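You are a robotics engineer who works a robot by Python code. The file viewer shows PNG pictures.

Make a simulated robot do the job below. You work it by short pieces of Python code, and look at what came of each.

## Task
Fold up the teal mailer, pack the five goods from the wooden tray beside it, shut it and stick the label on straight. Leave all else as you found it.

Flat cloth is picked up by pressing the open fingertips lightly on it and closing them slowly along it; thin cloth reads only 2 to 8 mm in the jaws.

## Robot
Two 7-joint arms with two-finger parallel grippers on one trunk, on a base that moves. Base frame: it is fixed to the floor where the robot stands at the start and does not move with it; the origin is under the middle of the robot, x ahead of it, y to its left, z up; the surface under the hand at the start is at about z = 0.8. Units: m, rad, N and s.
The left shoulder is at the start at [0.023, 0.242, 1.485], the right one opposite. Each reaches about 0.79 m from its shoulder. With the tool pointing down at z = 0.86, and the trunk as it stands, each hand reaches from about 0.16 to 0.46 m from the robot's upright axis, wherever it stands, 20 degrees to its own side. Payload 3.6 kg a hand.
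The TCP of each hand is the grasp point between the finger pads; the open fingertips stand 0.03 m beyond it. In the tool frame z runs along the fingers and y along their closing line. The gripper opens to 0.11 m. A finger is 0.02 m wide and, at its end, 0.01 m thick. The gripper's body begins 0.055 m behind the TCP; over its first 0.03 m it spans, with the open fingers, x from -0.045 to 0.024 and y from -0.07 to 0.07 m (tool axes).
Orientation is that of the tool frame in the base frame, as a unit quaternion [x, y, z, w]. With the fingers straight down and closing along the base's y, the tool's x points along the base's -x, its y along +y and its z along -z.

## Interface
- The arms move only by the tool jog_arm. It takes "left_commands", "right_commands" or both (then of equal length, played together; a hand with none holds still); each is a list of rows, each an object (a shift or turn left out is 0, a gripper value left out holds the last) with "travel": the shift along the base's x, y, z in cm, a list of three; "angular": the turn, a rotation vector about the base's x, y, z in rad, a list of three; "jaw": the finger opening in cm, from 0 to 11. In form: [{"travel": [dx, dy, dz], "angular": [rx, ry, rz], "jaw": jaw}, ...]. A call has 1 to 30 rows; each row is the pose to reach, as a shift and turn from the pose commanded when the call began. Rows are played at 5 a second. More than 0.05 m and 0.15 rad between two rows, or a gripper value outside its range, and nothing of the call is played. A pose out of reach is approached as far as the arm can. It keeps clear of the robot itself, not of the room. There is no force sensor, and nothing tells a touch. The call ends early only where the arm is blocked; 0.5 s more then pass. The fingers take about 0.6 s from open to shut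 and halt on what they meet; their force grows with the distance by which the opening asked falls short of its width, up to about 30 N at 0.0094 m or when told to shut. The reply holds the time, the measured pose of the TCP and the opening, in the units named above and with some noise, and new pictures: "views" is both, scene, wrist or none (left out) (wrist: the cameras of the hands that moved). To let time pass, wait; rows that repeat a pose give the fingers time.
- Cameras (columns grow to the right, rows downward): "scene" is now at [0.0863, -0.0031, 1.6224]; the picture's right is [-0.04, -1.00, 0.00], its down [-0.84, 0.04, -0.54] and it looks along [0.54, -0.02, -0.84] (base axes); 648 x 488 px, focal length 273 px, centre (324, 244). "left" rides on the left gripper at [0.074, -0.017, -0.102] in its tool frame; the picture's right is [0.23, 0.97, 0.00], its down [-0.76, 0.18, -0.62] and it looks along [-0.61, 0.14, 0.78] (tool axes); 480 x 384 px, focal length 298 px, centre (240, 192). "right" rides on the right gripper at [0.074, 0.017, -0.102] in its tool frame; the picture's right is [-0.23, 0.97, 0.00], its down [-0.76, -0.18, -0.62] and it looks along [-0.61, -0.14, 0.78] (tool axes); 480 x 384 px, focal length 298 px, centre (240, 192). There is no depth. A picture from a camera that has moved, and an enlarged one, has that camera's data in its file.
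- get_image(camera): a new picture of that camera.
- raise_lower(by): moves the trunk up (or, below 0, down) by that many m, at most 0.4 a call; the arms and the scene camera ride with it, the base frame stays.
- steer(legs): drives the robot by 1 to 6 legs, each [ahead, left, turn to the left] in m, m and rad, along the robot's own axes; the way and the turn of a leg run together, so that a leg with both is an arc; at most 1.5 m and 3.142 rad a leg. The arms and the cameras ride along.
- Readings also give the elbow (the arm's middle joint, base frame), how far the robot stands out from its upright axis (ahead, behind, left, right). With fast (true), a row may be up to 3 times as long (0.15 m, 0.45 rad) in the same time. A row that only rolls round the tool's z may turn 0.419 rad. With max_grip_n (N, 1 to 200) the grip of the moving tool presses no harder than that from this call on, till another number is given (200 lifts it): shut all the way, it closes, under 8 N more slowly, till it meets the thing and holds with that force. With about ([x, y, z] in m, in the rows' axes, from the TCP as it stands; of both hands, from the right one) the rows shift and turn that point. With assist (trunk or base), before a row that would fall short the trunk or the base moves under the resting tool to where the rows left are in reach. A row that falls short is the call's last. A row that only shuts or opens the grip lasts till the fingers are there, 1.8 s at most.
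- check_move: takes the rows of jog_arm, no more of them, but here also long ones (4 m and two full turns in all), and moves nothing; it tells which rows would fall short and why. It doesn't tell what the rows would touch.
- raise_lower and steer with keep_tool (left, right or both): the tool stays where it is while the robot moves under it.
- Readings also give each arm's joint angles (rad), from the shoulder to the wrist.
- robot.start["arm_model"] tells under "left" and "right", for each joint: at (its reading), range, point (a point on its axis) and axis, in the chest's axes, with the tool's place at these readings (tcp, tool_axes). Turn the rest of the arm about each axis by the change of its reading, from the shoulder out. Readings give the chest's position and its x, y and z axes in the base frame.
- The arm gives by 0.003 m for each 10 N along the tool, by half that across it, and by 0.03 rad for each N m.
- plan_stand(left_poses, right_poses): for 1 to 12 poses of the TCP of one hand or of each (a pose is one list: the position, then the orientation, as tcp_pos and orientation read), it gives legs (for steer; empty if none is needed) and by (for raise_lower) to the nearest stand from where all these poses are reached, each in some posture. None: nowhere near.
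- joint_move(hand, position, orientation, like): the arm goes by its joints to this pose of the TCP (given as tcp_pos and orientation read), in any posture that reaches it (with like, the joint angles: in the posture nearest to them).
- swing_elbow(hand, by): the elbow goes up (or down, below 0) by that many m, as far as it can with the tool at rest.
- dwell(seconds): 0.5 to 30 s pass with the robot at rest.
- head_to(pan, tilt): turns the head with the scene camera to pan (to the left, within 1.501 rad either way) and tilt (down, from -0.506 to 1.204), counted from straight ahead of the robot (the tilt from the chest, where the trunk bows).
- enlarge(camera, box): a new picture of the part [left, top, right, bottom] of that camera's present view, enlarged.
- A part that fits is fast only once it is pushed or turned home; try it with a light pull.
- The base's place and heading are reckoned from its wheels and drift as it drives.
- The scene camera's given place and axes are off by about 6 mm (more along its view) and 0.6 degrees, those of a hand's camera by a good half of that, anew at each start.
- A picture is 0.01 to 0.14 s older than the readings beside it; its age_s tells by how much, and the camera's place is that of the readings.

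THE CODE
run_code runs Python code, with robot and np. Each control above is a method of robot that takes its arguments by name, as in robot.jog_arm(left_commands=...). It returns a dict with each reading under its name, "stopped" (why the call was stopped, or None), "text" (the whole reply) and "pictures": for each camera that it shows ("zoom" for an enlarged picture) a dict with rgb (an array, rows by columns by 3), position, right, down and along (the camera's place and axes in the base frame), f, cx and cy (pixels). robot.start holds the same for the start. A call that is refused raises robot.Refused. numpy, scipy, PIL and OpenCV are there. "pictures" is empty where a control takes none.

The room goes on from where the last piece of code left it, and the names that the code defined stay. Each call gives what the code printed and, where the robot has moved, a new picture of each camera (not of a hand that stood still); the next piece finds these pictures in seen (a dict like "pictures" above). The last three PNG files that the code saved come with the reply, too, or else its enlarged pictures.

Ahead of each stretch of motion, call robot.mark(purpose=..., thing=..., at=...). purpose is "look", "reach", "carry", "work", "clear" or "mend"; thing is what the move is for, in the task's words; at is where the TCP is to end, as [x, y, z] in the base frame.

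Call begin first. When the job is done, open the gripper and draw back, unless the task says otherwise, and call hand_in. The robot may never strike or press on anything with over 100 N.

Request:
begin()

```text
The code runs in /workdir/runs/start0.
time: 0.0
left_tcp_pos: [0.3649, 0.1884, 1.0212]
left_orientation: [0.0, 1.0, 0.0, 0.0]
left_gripper_width: 0.1099
left_joint angles: [0.098, -0.084, -0.089, 1.693, 0.728, -2.244, 0.883]
left_elbow: [0.0805, 0.2146, 1.1753]
right_tcp_pos: [0.381, -0.1545, 1.0403]
right_orientation: [0.0, 1.0, 0.0, 0.0]
right_gripper_width: 0.1099
right_joint angles: [1.299, 0.527, -2.042, 1.663, -2.244, 1.18, -2.168]
right_elbow: [0.2884, -0.3739, 1.391]
trunk travel left (down, up): [-0.598, 0.165]
robot x, y, heading: [-0.0009, 0.0035, 0.003]
stands out: [0.44, 0.27, 0.299, 0.452]
chest position: [0.0025, -0.0005, 1.4848]
chest axes: [[1.0, 0.0, -0.0076], [0.0, 1.0, 0.0], [0.0076, 0.0, 1.0]]
head pan, tilt: [-0.042, 1.005]
at 0 s; pictures: scene, right, left
```

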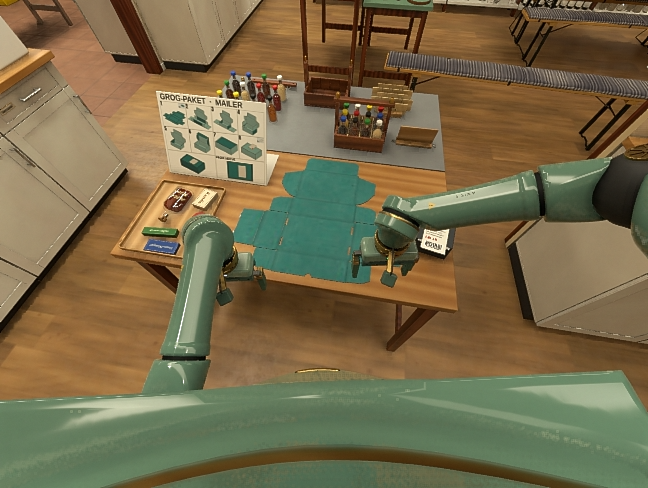

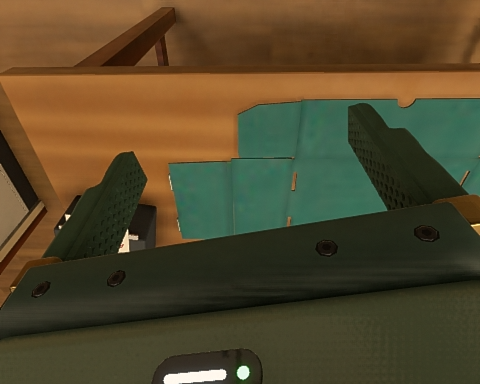

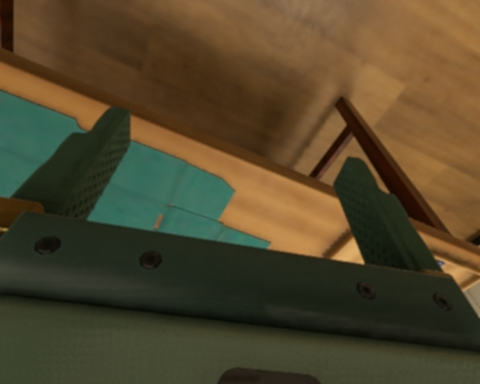

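```python
print(robot.start.keys())
print(robot.start['arm_model'])
from PIL import Image
def sv(p,name,scale=1):
    im=Image.fromarray(p['rgb'] if isinstance(p,dict) else p)
    if scale!=1: im=im.resize((int(im.width*scale),int(im.height*scale)),Image.LANCZOS)
    im.save(name)
r=robot.enlarge(camera='scene',box=[150,85,280,190]); sv(r['pictures']['zoom'],'a.png')
print(r['text']); print({k:v for k,v in r['pictures']['zoom'].items() if k!='rgb'}, r['pictures']['zoom']['rgb'].shape)
r=robot.enlarge(camera='scene',box=[220,145,400,295]); sv(r['pictures']['zoom'],'b.png')
r=robot.enlarge(camera='scene',box=[110,170,240,270]); sv(r['pictures']['zoom'],'c.png')
```

```text
dict_keys(['stopped', 'text', 'time', 'left_tcp_pos', 'left_orientation', 'left_gripper_width', 'left_joint angles', 'left_elbow', 'right_tcp_pos', 'right_orientation', 'right_gripper_width', 'right_joint angles', 'right_elbow', 'trunk travel left (down, up)', 'robot x, y, heading', 'stands out', 'chest position', 'chest axes', 'head pan, tilt', 'pictures', 'arm_model'])
{'left': {'at': [0.09739, -0.08412, -0.08866, 1.69297, 0.72693, -2.24397, 0.88366], 'range': [[-1.15192, 2.96706], [-0.40143, 2.56563], [-2.56563, 2.56563], [0.03491, 2.51327], [-2.86234, 2.86234], [-2.86234, 2.86234], [-3.00197, 3.00197]], 'point': [[0.0195, 0.1737, 0.0002], [0.0195, 0.2418, 0.0002], [0.0286, 0.2339, -0.0926], [0.0787, 0.213, -0.3061], [0.1746, 0.2031, -0.3137], [0.3648, 0.188, -0.2697], [0.3652, 0.188, -0.3247]], 'axis': [[0.0, -1.0, 0.0], [0.9952, 0.0, 0.0976], [-0.0973, 0.084, 0.9917], [-0.0963, -0.9926, 0.0746], [-0.9714, 0.0773, -0.2247], [-0.6732, -0.5493, 0.4951], [-0.0076, 0.0, 1.0]], 'slides': [False, False, False, False, False, False, False], 'tcp': [0.3663, 0.188, -0.4597], 'tool_axes': [[-1.0, -0.0001, -0.0076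], [-0.0001, 1.0, 0.0], [0.0076, 0.0, -1.0]]}, 'right': {'at': [1.29783, 0.52796, -2.04186, 1.6633, -2.24397, 1.18002, -2.16718], 'range': [[-1.15192, 2.96706], [-0.40143, 2.56563], [-2.56563, 2.56563], [0.03491, 2.51327], [-2.86234, 2.86234], [-2.86234, 2.86234], [-3.00197, 3.00197]], 'point': [[0.0195, -0.1736, 0.0003], [0.0195, -0.2416, 0.0003], [0.0974, -0.2888, -0.0215], [0.2881, -0.3764, -0.0886], [0.3345, -0.314, -0.146], [0.3799, -0.1548, -0.2506], [0.3803, -0.1548, -0.3056]], 'axis': [[0.0, -1.0, 0.0], [-0.2692, 0.0, -0.9631], [0.832, -0.5037, -0.2326], [0.4601, 0.3921, 0.7966], [0.2319, 0.813, -0.5341], [-0.7126, 0.4864, -0.5056], [0.0075, 0.0, -1.0]], 'slides': [False, False, False, False, False, False, False], 'tcp': [0.3813, -0.1548, -0.4406], 'tool_axes': [[-1.0, 0.0001, -0.0075], [0.0001, 1.0, 0.0], [0.0075, 0.0, -1.0]]}}
4.65 times; it has an f, cx and cy of its own
{'position': array([ 0.0863, -0.0031,  1.6224]), 'right': array([-0.0424, -0.9991,  0.    ]), 'down': array([-0.8435,  0.0358, -0.5359]), 'along': array([ 0.5354, -0.0227, -0.8443]), 'f': 1269.7, 'cx': 830.6, 'cy': 739.0, 'age_s': 0.038} (488, 648, 3)
at 0 s; pictures: a.png, b.png, c.png
```

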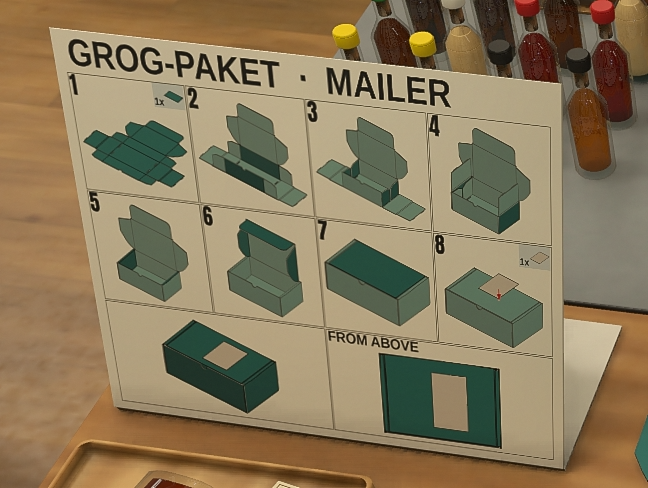

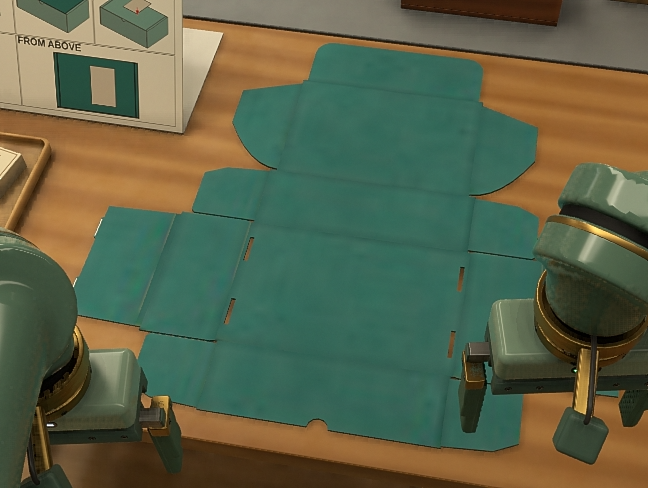

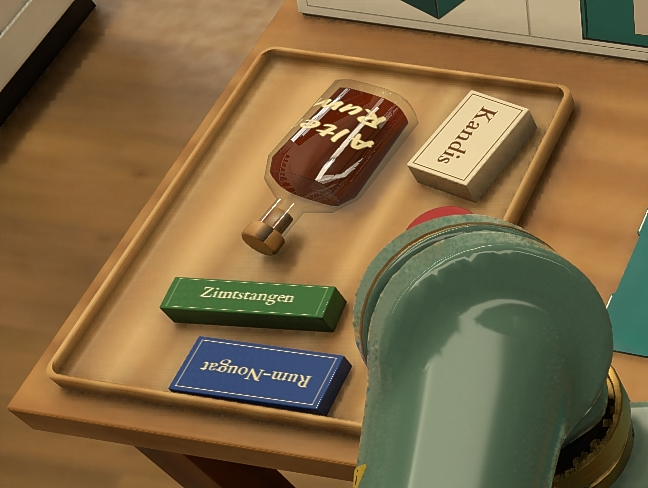

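```python
def zoom(box,name,cam='scene',scale=1):
    r=robot.enlarge(camera=cam,box=box); p=r['pictures']['zoom']; sv(p,name,scale); return p
zoom([160,98,220,143],'a.png',scale=1.6)
zoom([208,103,268,148],'b.png',scale=1.6)
zoom([163,125,223,170],'c.png',scale=1.6)
```

```text
at 0 s; pictures: a.png, b.png, c.png
```

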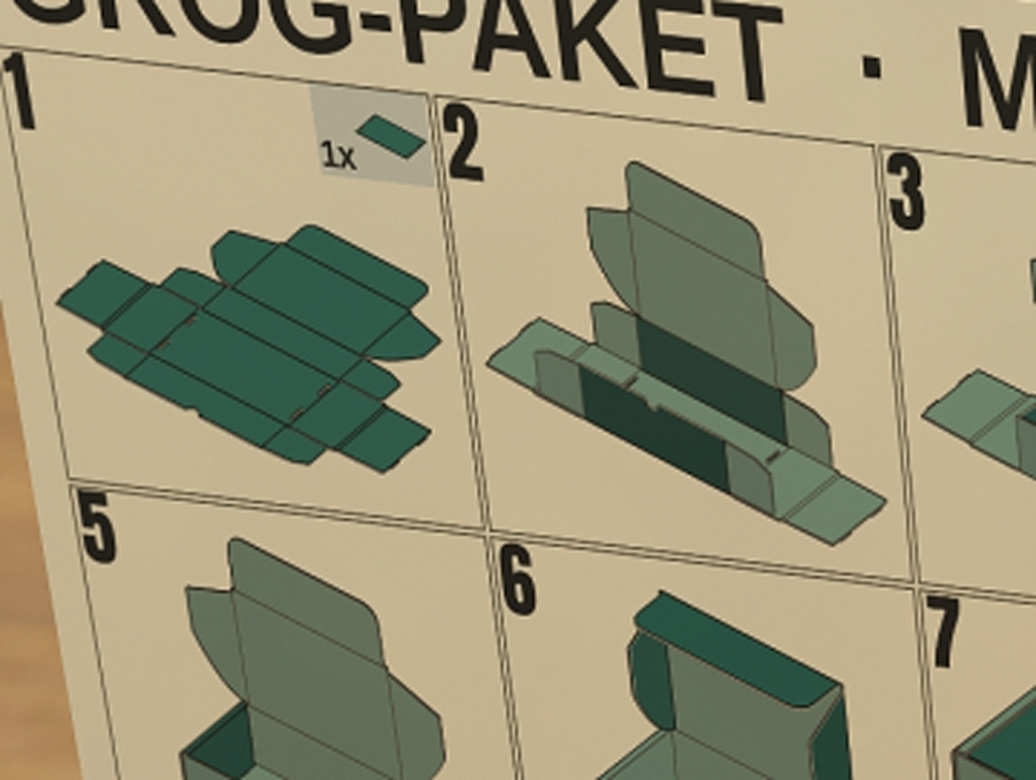

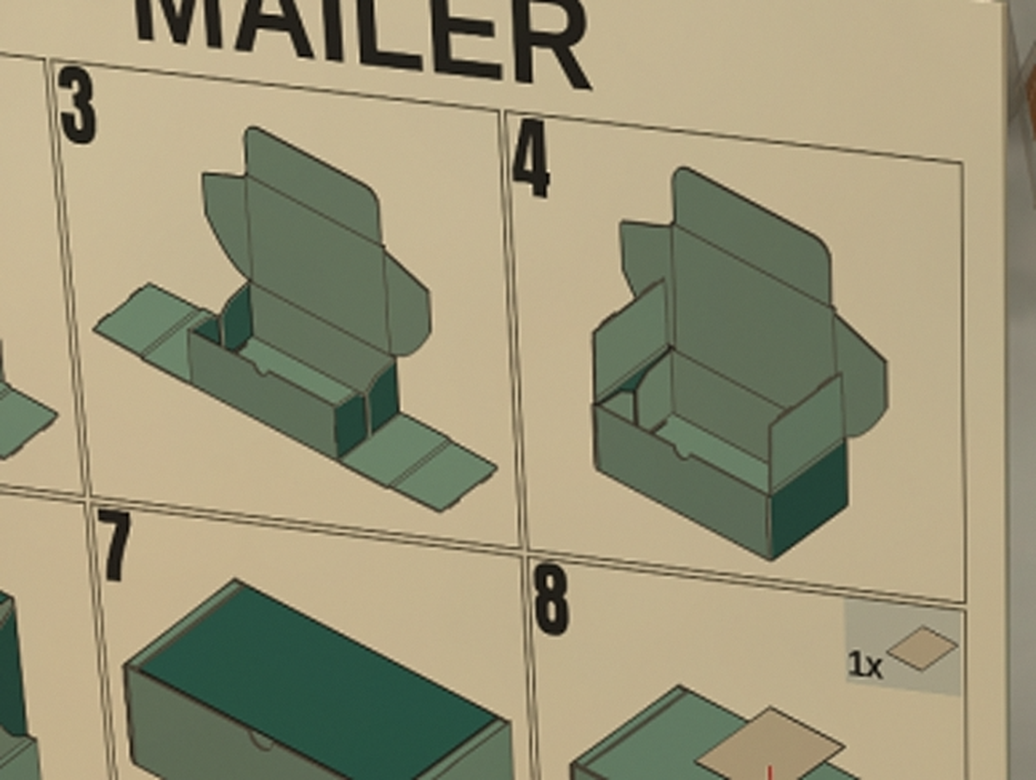

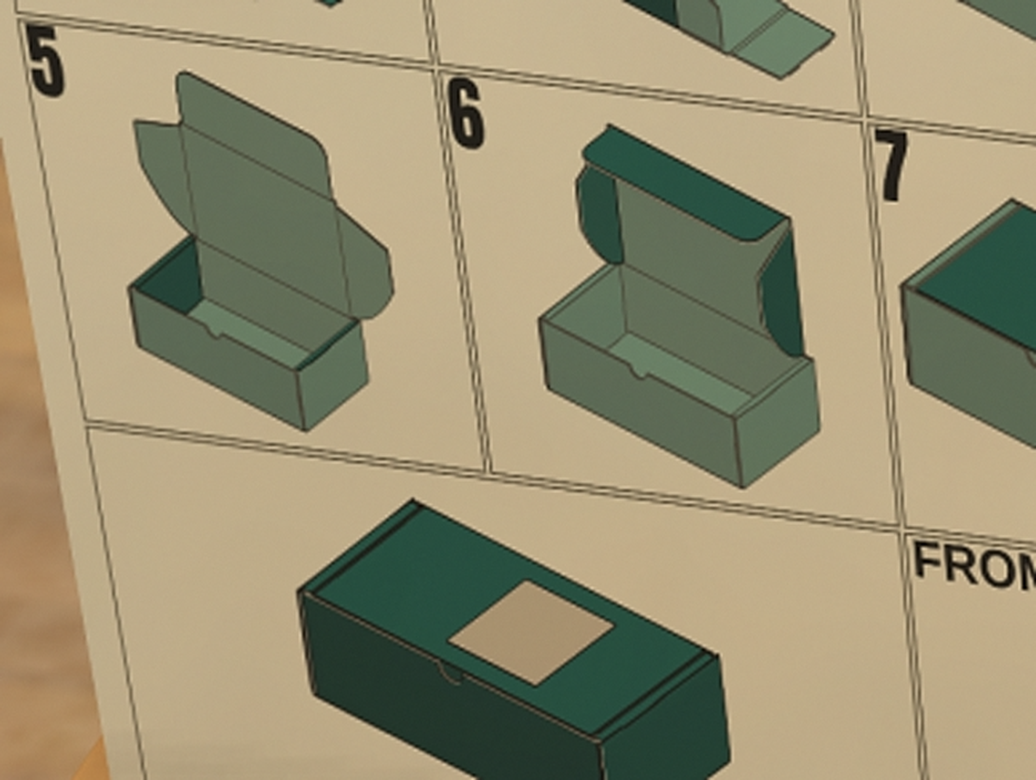

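```python
zoom([208,128,278,188],'a.png',scale=1.6)
zoom([395,205,475,265],'b.png',scale=1.6)
zoom([270,60,470,210],'c.png',scale=1.6)
```

```text
at 0 s; pictures: a.png, b.png, c.png
```

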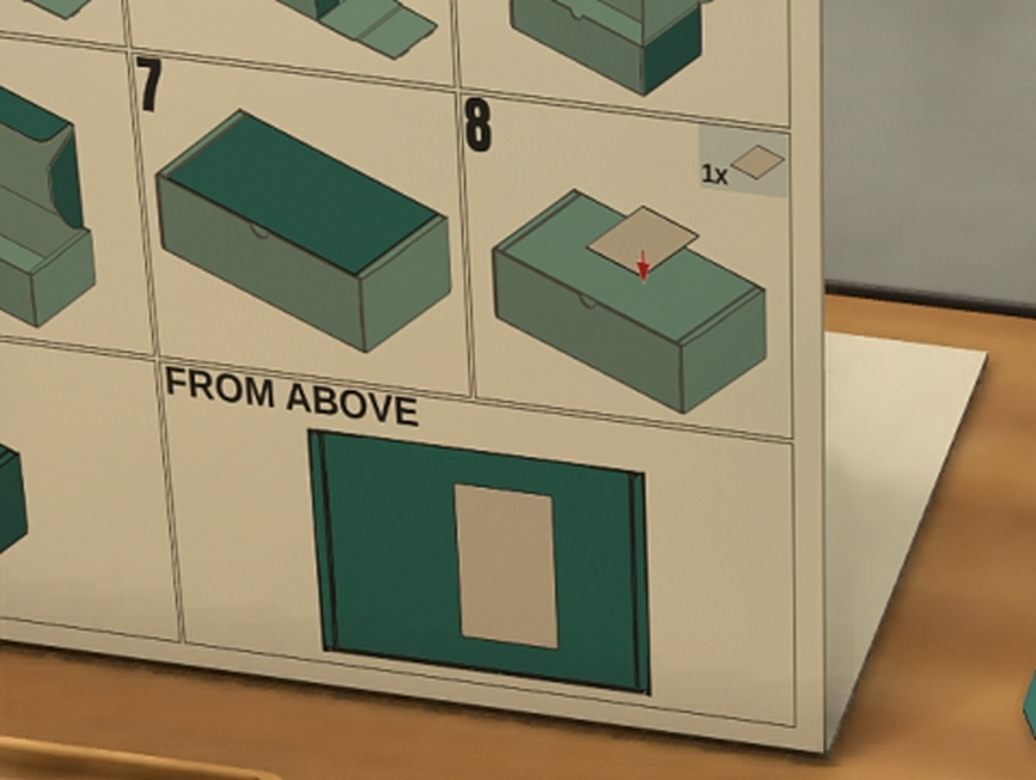

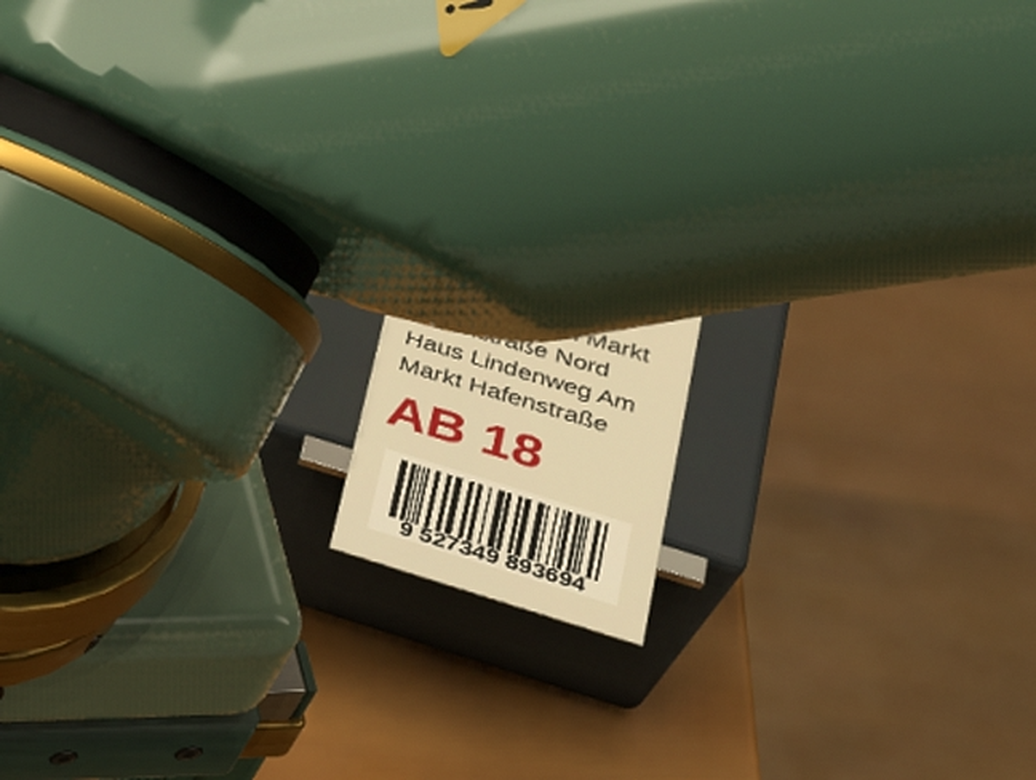

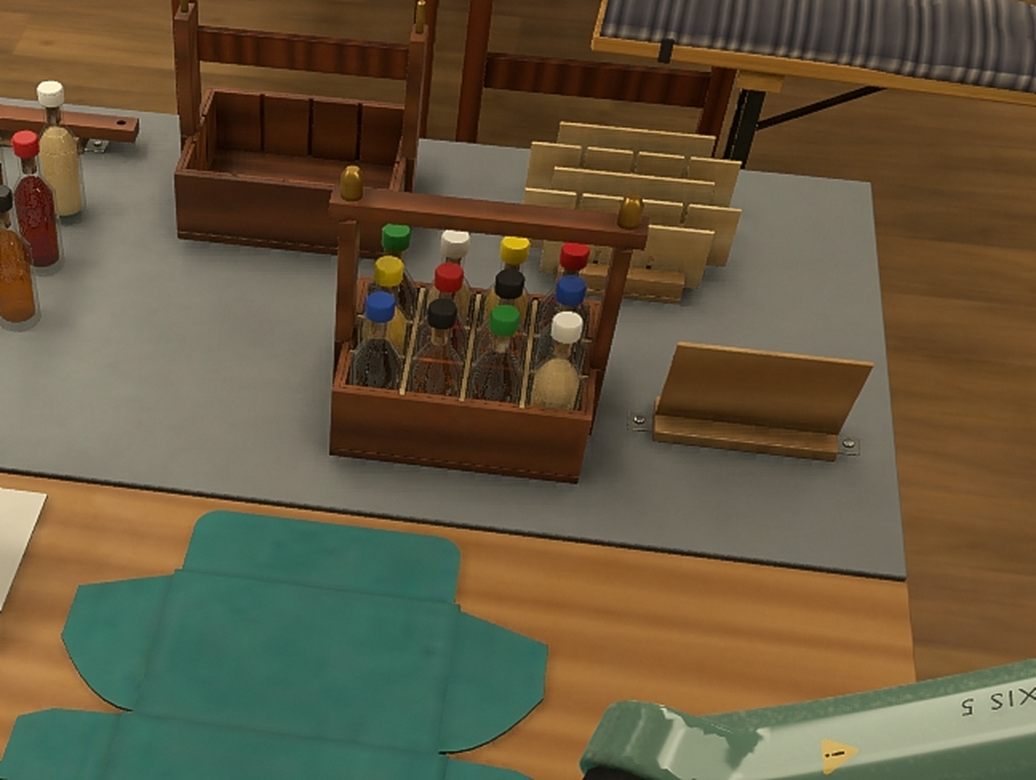

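```python
import cv2
from scipy.spatial.transform import Rotation as Rot
np.set_printoptions(precision=4,suppress=True,linewidth=150)
def ray(p,u,v):
    d=np.array(p['along'])+np.array(p['right'])*(u-p['cx'])/p['f']+np.array(p['down'])*(v-p['cy'])/p['f']
    return np.array(p['position']),d/np.linalg.norm(d)
def onz(p,u,v,z):
    o,d=ray(p,u,v); return o+d*(z-o[2])/d[2]
def proj(p,X):
    X=np.asarray(X,float); d=X-np.array(p['position'])
    w=d@np.array(p['along'])
    return np.stack([p['cx']+p['f']*(d@np.array(p['right']))/w,p['cy']+p['f']*(d@np.array(p['down']))/w],-1)
def tri(obs):
    A=np.zeros((3,3));b=np.zeros(3)
    rs=[ray(*o) for o in obs]
    for o,d in rs:
        M=np.eye(3)-np.outer(d,d);A+=M;b+=M@o
    X=np.linalg.solve(A,b)
    return X,[float(np.linalg.norm(np.cross(X-o,d))) for o,d in rs]
def ortho(p,z,x0,x1,y0,y1,res=0.0007,grid=0.05):
    xs=np.arange(x1,x0,-res);ys=np.arange(y1,y0,-res)
    X,Y=np.meshgrid(xs,ys,indexing='ij')
    uv=proj(p,np.stack([X,Y,np.full_like(X,z)],-1)).astype(np.float32)
    im=cv2.remap(p['rgb'],uv[...,0]-0.5,uv[...,1]-0.5,cv2.INTER_CUBIC)
    if grid:
        for x in np.arange(np.ceil(x0/grid)*grid,x1,grid):
            r=int(round((x1-x)/res)); cv2.line(im,(0,r),(12,r),(255,255,0),1); cv2.putText(im,'%.2f'%x,(14,r+4),0,0.4,(255,255,0),1)
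            for y in np.arange(np.ceil(y0/grid)*grid,y1,grid):
                c=int(round((y1-y)/res)); cv2.drawMarker(im,(c,r),(255,255,0),0,5,1)
        for y in np.arange(np.ceil(y0/grid)*grid,y1,grid):
            c=int(round((y1-y)/res)); cv2.putText(im,'%.2f'%y,(c-15,12),0,0.4,(255,255,0),1)
    return im
S0=robot.get_image(camera='scene')['pictures']['scene']
R0=robot.get_image(camera='right')['pictures']['right']
L0=robot.get_image(camera='left')['pictures']['left']
Z0=zoom([215,145,405,290],'a.png',scale=1.6)
sv(R0,'b.png',2.2); sv(L0,'c.png',2.2)
for p in (S0,R0,L0,Z0): print({k:v for k,v in p.items() if k!='rgb'})
```

```text
{'position': array([ 0.0863, -0.0031,  1.6224]), 'right': array([-0.0424, -0.9991,  0.    ]), 'down': array([-0.8435,  0.0358, -0.5359]), 'along': array([ 0.5354, -0.0227, -0.8443]), 'f': 273.2, 'cx': 324.0, 'cy': 244.0, 'age_s': 0.038}
{'position': array([ 0.307 , -0.1372,  1.1423]), 'right': array([ 0.227 ,  0.9739, -0.0004]), 'down': array([ 0.7617, -0.1773,  0.6232]), 'along': array([ 0.6068, -0.1418, -0.7821]), 'f': 298.0, 'cx': 240.0, 'cy': 192.0, 'age_s': 0.042}
{'position': array([0.2911, 0.1717, 1.1236]), 'right': array([-0.227 ,  0.9739, -0.0005]), 'down': array([0.7603, 0.1776, 0.6248]), 'along': array([ 0.6085,  0.1414, -0.7807]), 'f': 298.0, 'cx': 240.0, 'cy': 192.0, 'age_s': 0.029}
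{'position': array([ 0.0863, -0.0031,  1.6224]), 'right': array([-0.0424, -0.9991,  0.    ]), 'down': array([-0.8435,  0.0358, -0.5359]), 'along': array([ 0.5354, -0.0227, -0.8443]), 'f': 919.5, 'cx': 371.1, 'cy': 333.2, 'age_s': 0.038}
at 0 s; pictures: a.png, b.png, c.png
```

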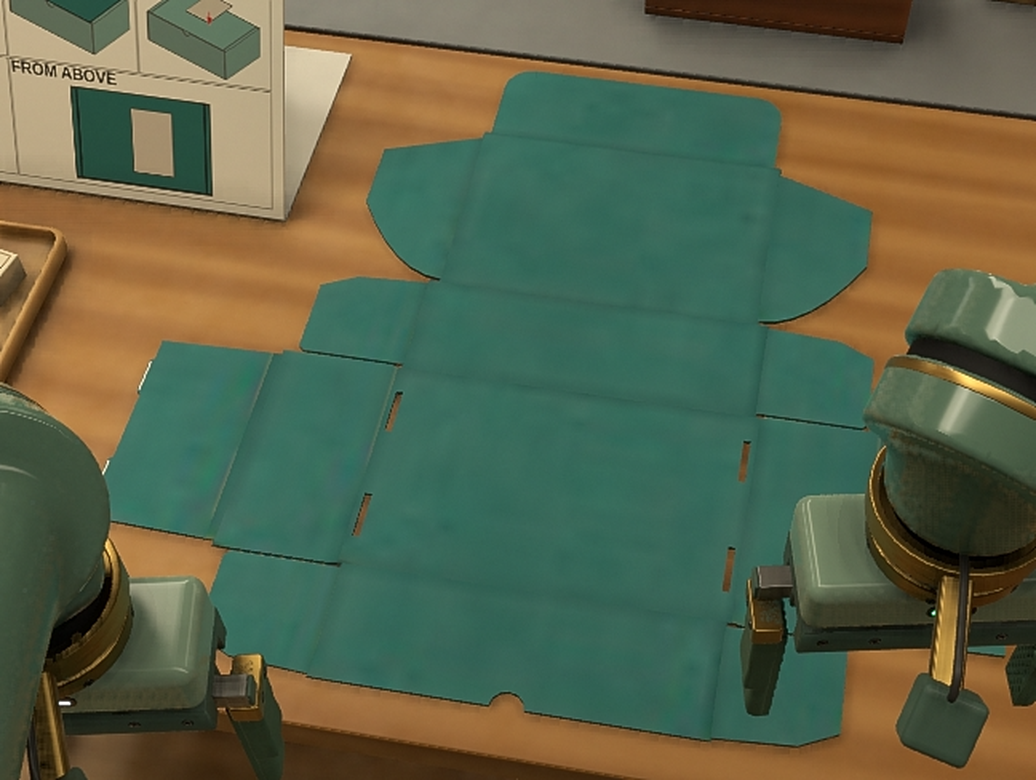

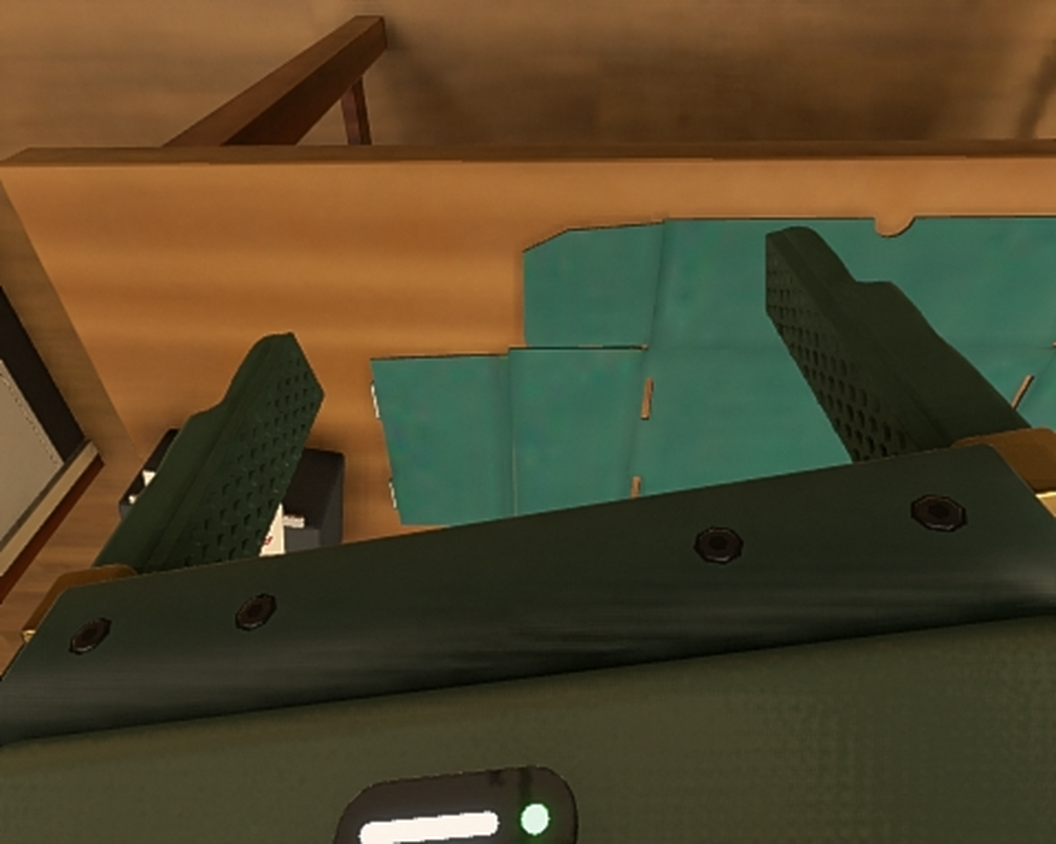

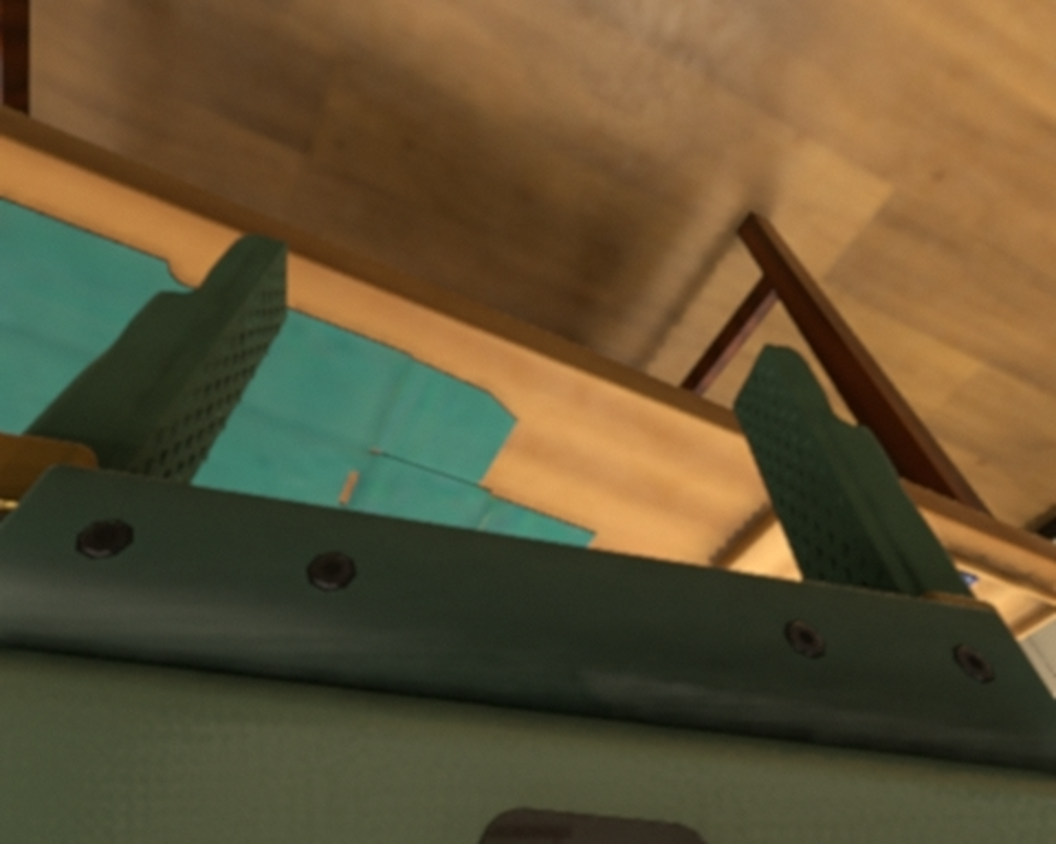

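```python
def Z(u,v): return (Z0,u/1.6,v/1.6)
def Rr(u,v): return (R0,u/2.2,v/2.2)
def Ll(u,v): return (L0,u/2.2,v/2.2)
print(tri([Z(506,692),Rr(893,236)]))
print(tri([Z(726,591),Rr(650,379)]))
print(tri([Z(731,548),Rr(646,418)]))
print(tri([Z(838,735),Rr(524,253)]))
print(tri([Z(797,746),Rr(568,229)]))
print(tri([Z(356,536),Ll(352,471)]),tri([Rr(1030,376),Ll(352,471)]))
print(tri([Z(367,494),Ll(344,503)]))
print(tri([Z(340,564),Ll(370,452)]),tri([Rr(1052,344),Ll(370,452)]))
print(tri([Z(213,545),Ll(490,488)]))
sv(ortho(Z0,0.80,0.33,0.95,-0.32,0.36,res=0.0006),'a.png')
sv(ortho(R0,0.80,0.33,0.65,-0.42,0.2,res=0.0006),'b.png')
sv(ortho(S0,0.80,0.25,1.1,-0.55,0.75,res=0.0012),'c.png')
```

```text
(array([0.5051, 0.0352, 0.7755]), [0.0005664429994367285, 0.0005664429994364823])
(array([ 0.5805, -0.1135,  0.7653]), [0.0005696212165232117, 0.0005696212165233899])
(array([ 0.6143, -0.1201,  0.7654]), [0.0006944977923833979, 0.000694497792383339])
(array([ 0.4862, -0.1816,  0.7309]), [0.0008534194874782703, 0.0008534194874784285])
(array([ 0.4652, -0.1487,  0.761 ]), [0.0017783103389868748, 0.001778310338986864])
(array([0.6021, 0.128 , 0.8119]), [0.0027813098840142004, 0.002781309884014224]) (array([0.6154, 0.1237, 0.7936]), [0.0013601704908777095, 0.0013601704908778026])
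(array([0.6398, 0.1234, 0.8054]), [0.0023463097628649023, 0.002346309762864935])
(array([0.5812, 0.1377, 0.813 ]), [0.0020338937333051112, 0.002033893733305047]) (array([0.596 , 0.134 , 0.7911]), [0.0025240575937004834, 0.0025240575937005858])
(array([0.6037, 0.2207, 0.8049]), [0.0038501387371474745, 0.0038501387371473535])
at 0 s; pictures: a.png, b.png, c.png
```

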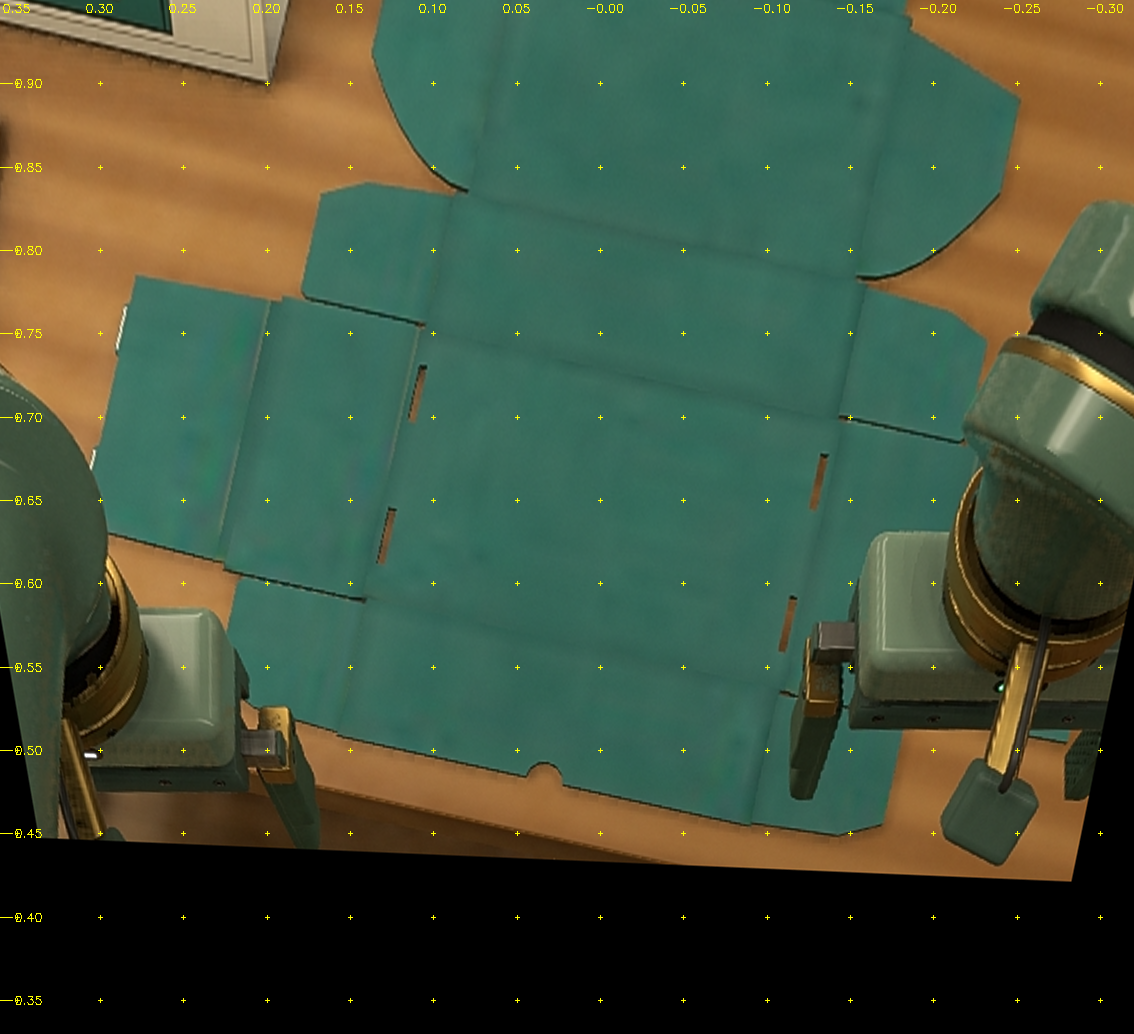

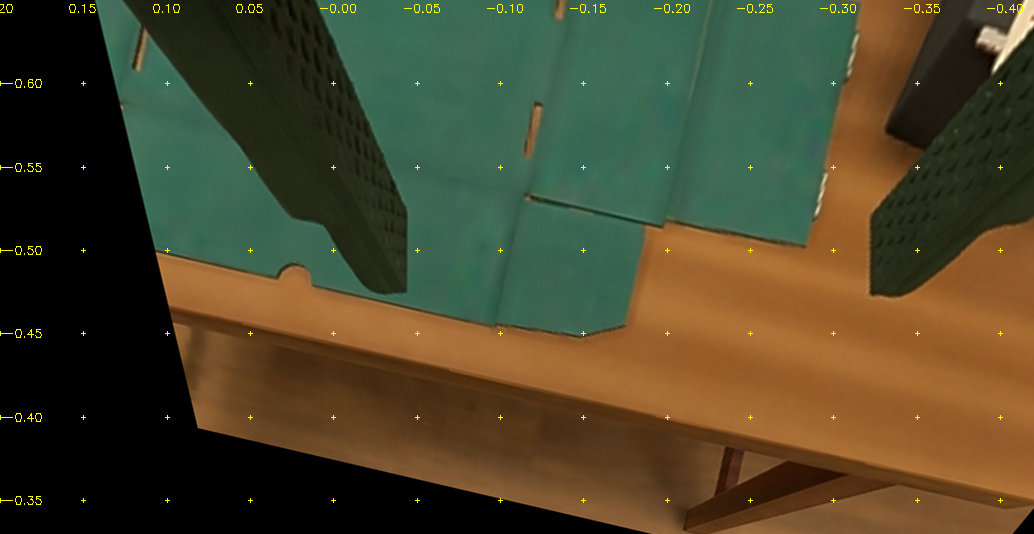

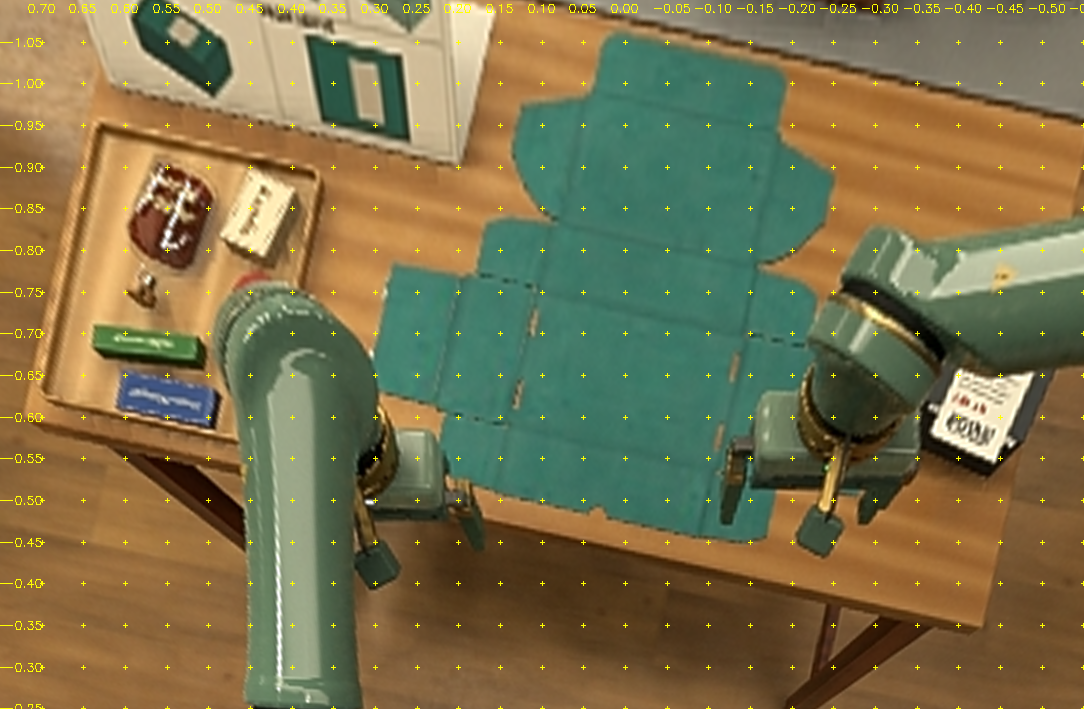

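```python
zoom([228,200,300,260],'a.png',scale=1.7)
zoom([275,152,385,215],'b.png',scale=1.7)
zoom([150,80,330,250],'c.png',cam='right',scale=2)
```

```text
at 0 s; pictures: a.png, b.png, c.png
```

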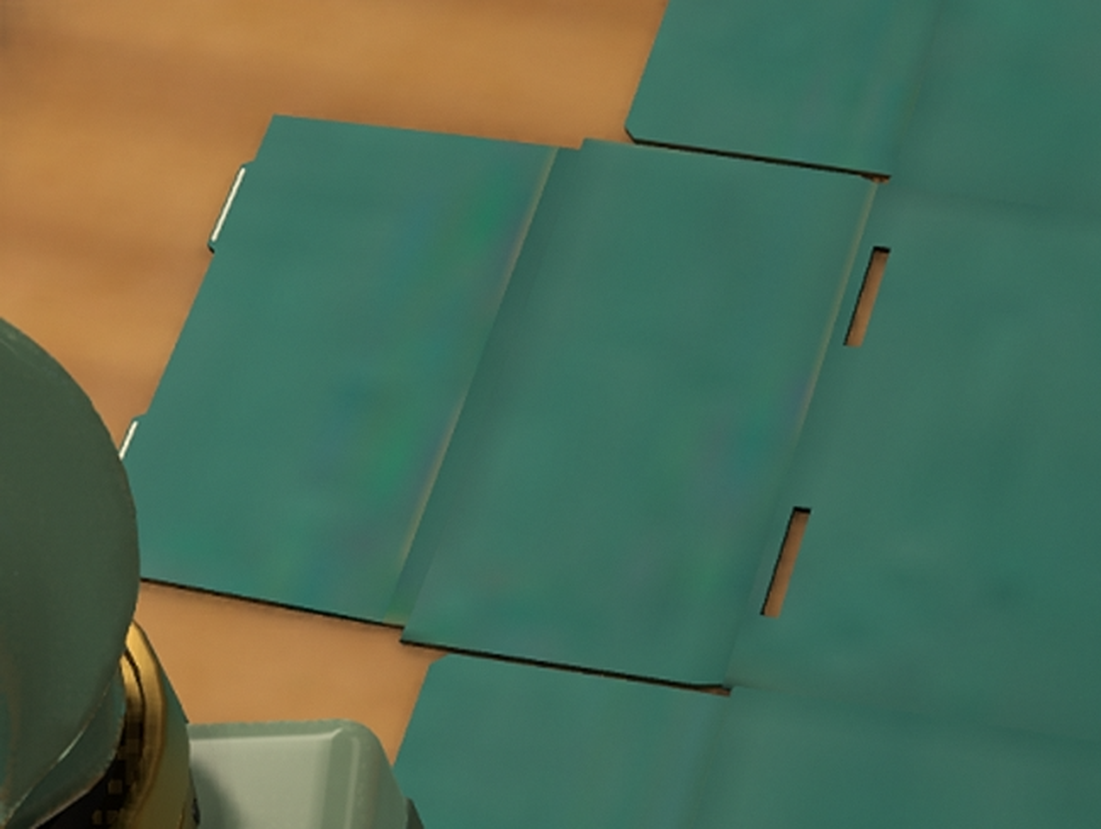

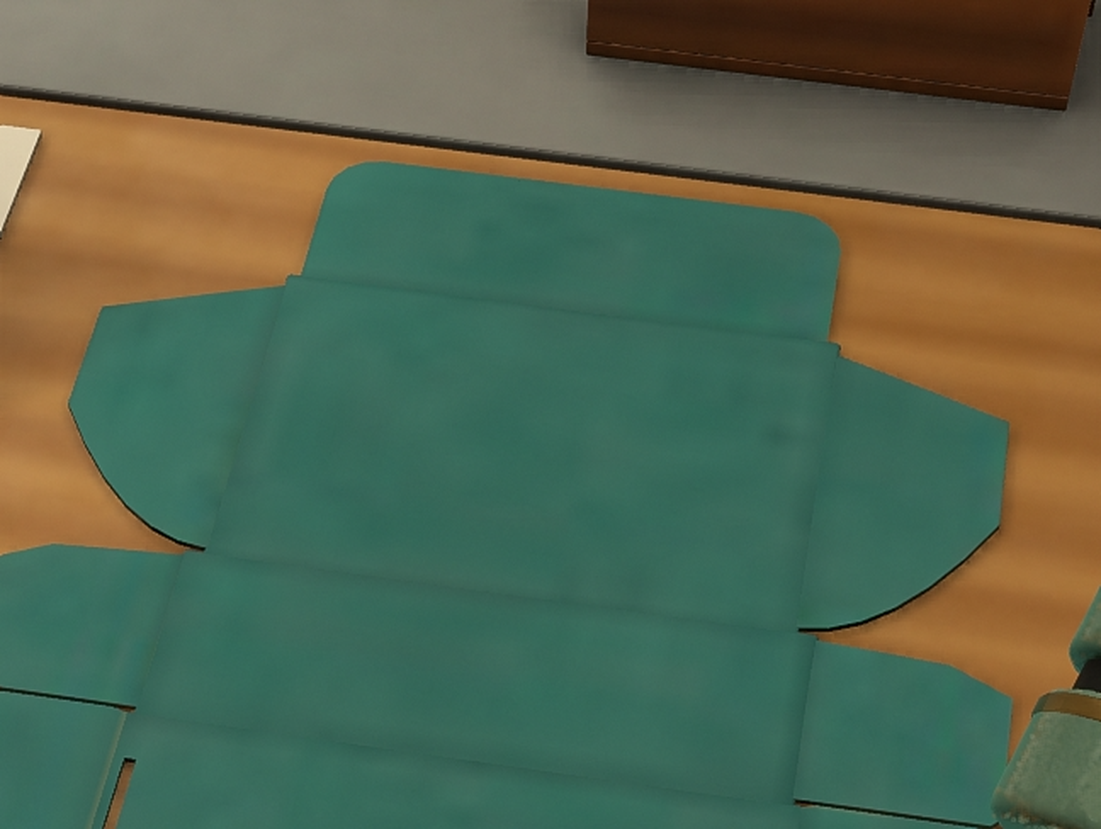

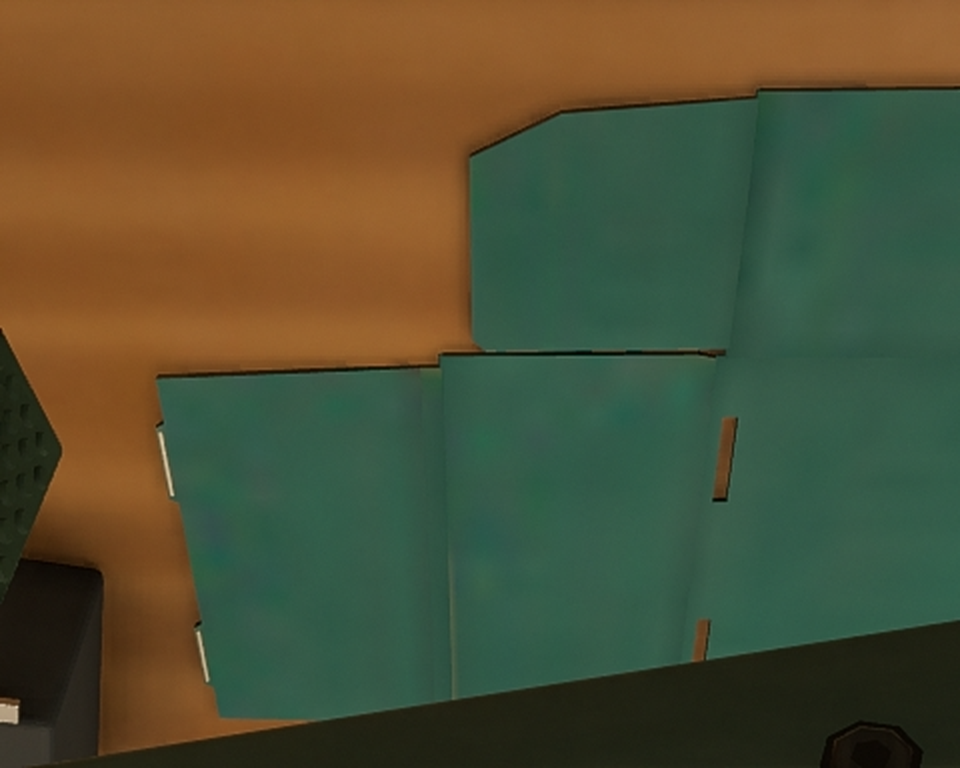

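```python
def orthoF(p,z,c,yaw,u0,u1,v0,v1,res=0.0006,grid=0.02):
    us=np.arange(u1,u0,-res);vs=np.arange(v1,v0,-res)
    U,V=np.meshgrid(us,vs,indexing='ij')
    cs,sn=np.cos(yaw),np.sin(yaw)
    X=c[0]+cs*U-sn*V;Y=c[1]+sn*U+cs*V
    uv=proj(p,np.stack([X,Y,np.full_like(X,z)],-1)).astype(np.float32)
    im=cv2.remap(p['rgb'],uv[...,0]-0.5,uv[...,1]-0.5,cv2.INTER_CUBIC)
    if grid:
        for x in np.arange(np.ceil(u0/grid)*grid,u1,grid):
            r=int(round((u1-x)/res)); cv2.putText(im,'%d'%round(x*1000),(2,r+4),0,0.35,(255,255,0),1)
            for y in np.arange(np.ceil(v0/grid)*grid,v1,grid):
                cc=int(round((v1-y)/res)); cv2.drawMarker(im,(cc,r),(255,255,0),0,3,1)
        for i,y in enumerate(np.arange(np.ceil(v0/grid)*grid,v1,grid)):
            cc=int(round((v1-y)/res)); cv2.putText(im,'%d'%round(y*1000),(cc-12,12+12*(i%2)),0,0.35,(255,255,0),1)
    return im
c0=(0.6445,-0.002);yaw0=np.radians(-12.25)
sv(orthoF(Z0,0.80,c0,yaw0,-0.22,0.46,-0.33,0.35),'a.png')
ZR=robot.enlarge(camera='right',box=[130,50,480,260])['pictures']['zoom']
sv(orthoF(ZR,0.80,c0,yaw0,-0.22,0.12,-0.33,0.2,res=0.0005),'b.png')
sv(orthoF(L0,0.80,c0,yaw0,-0.22,0.05,-0.1,0.45,res=0.0005),'c.png')
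```

```text
at 0 s; pictures: a.png, b.png, c.png
```

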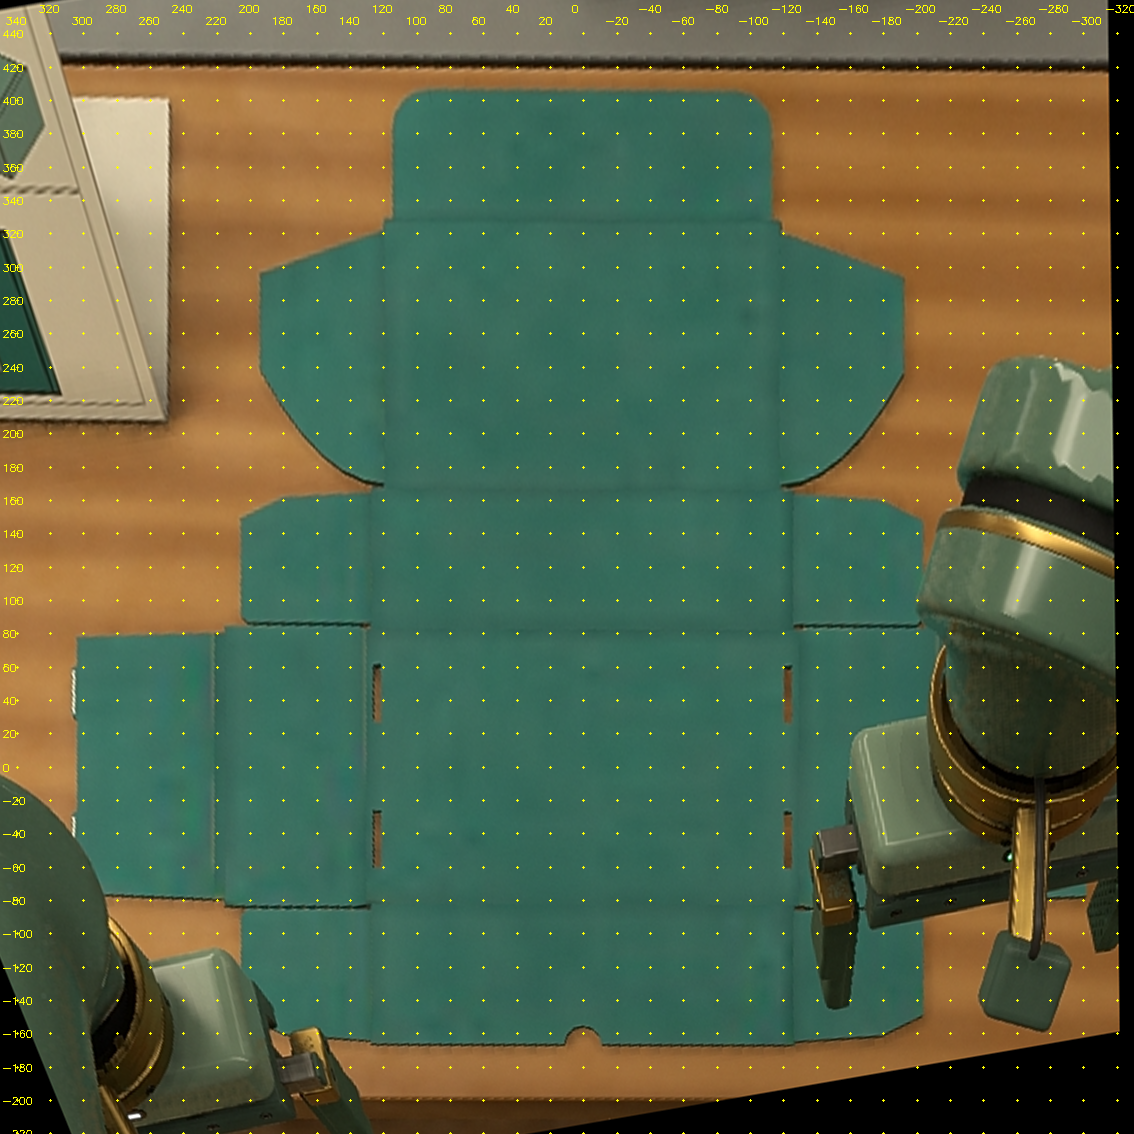

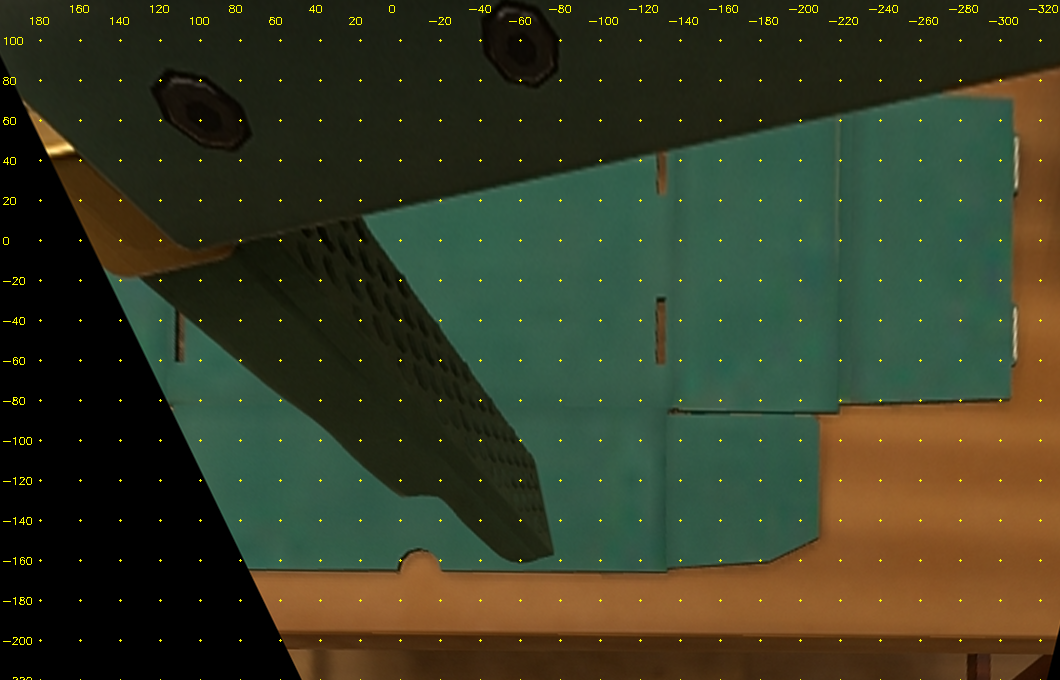

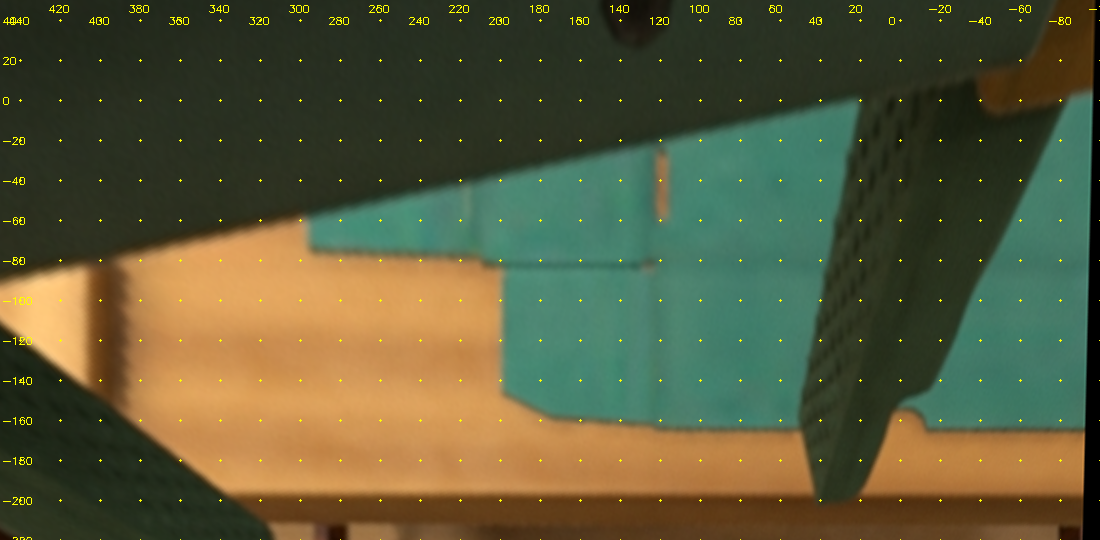

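```python
zoom([330,90,450,220],'a.png',cam='right',scale=2)
zoom([70,140,170,260],'b.png',cam='right',scale=2)
zoom([340,190,440,300],'c.png',scale=1.7)
```

```text
at 0 s; pictures: a.png, b.png, c.png
```

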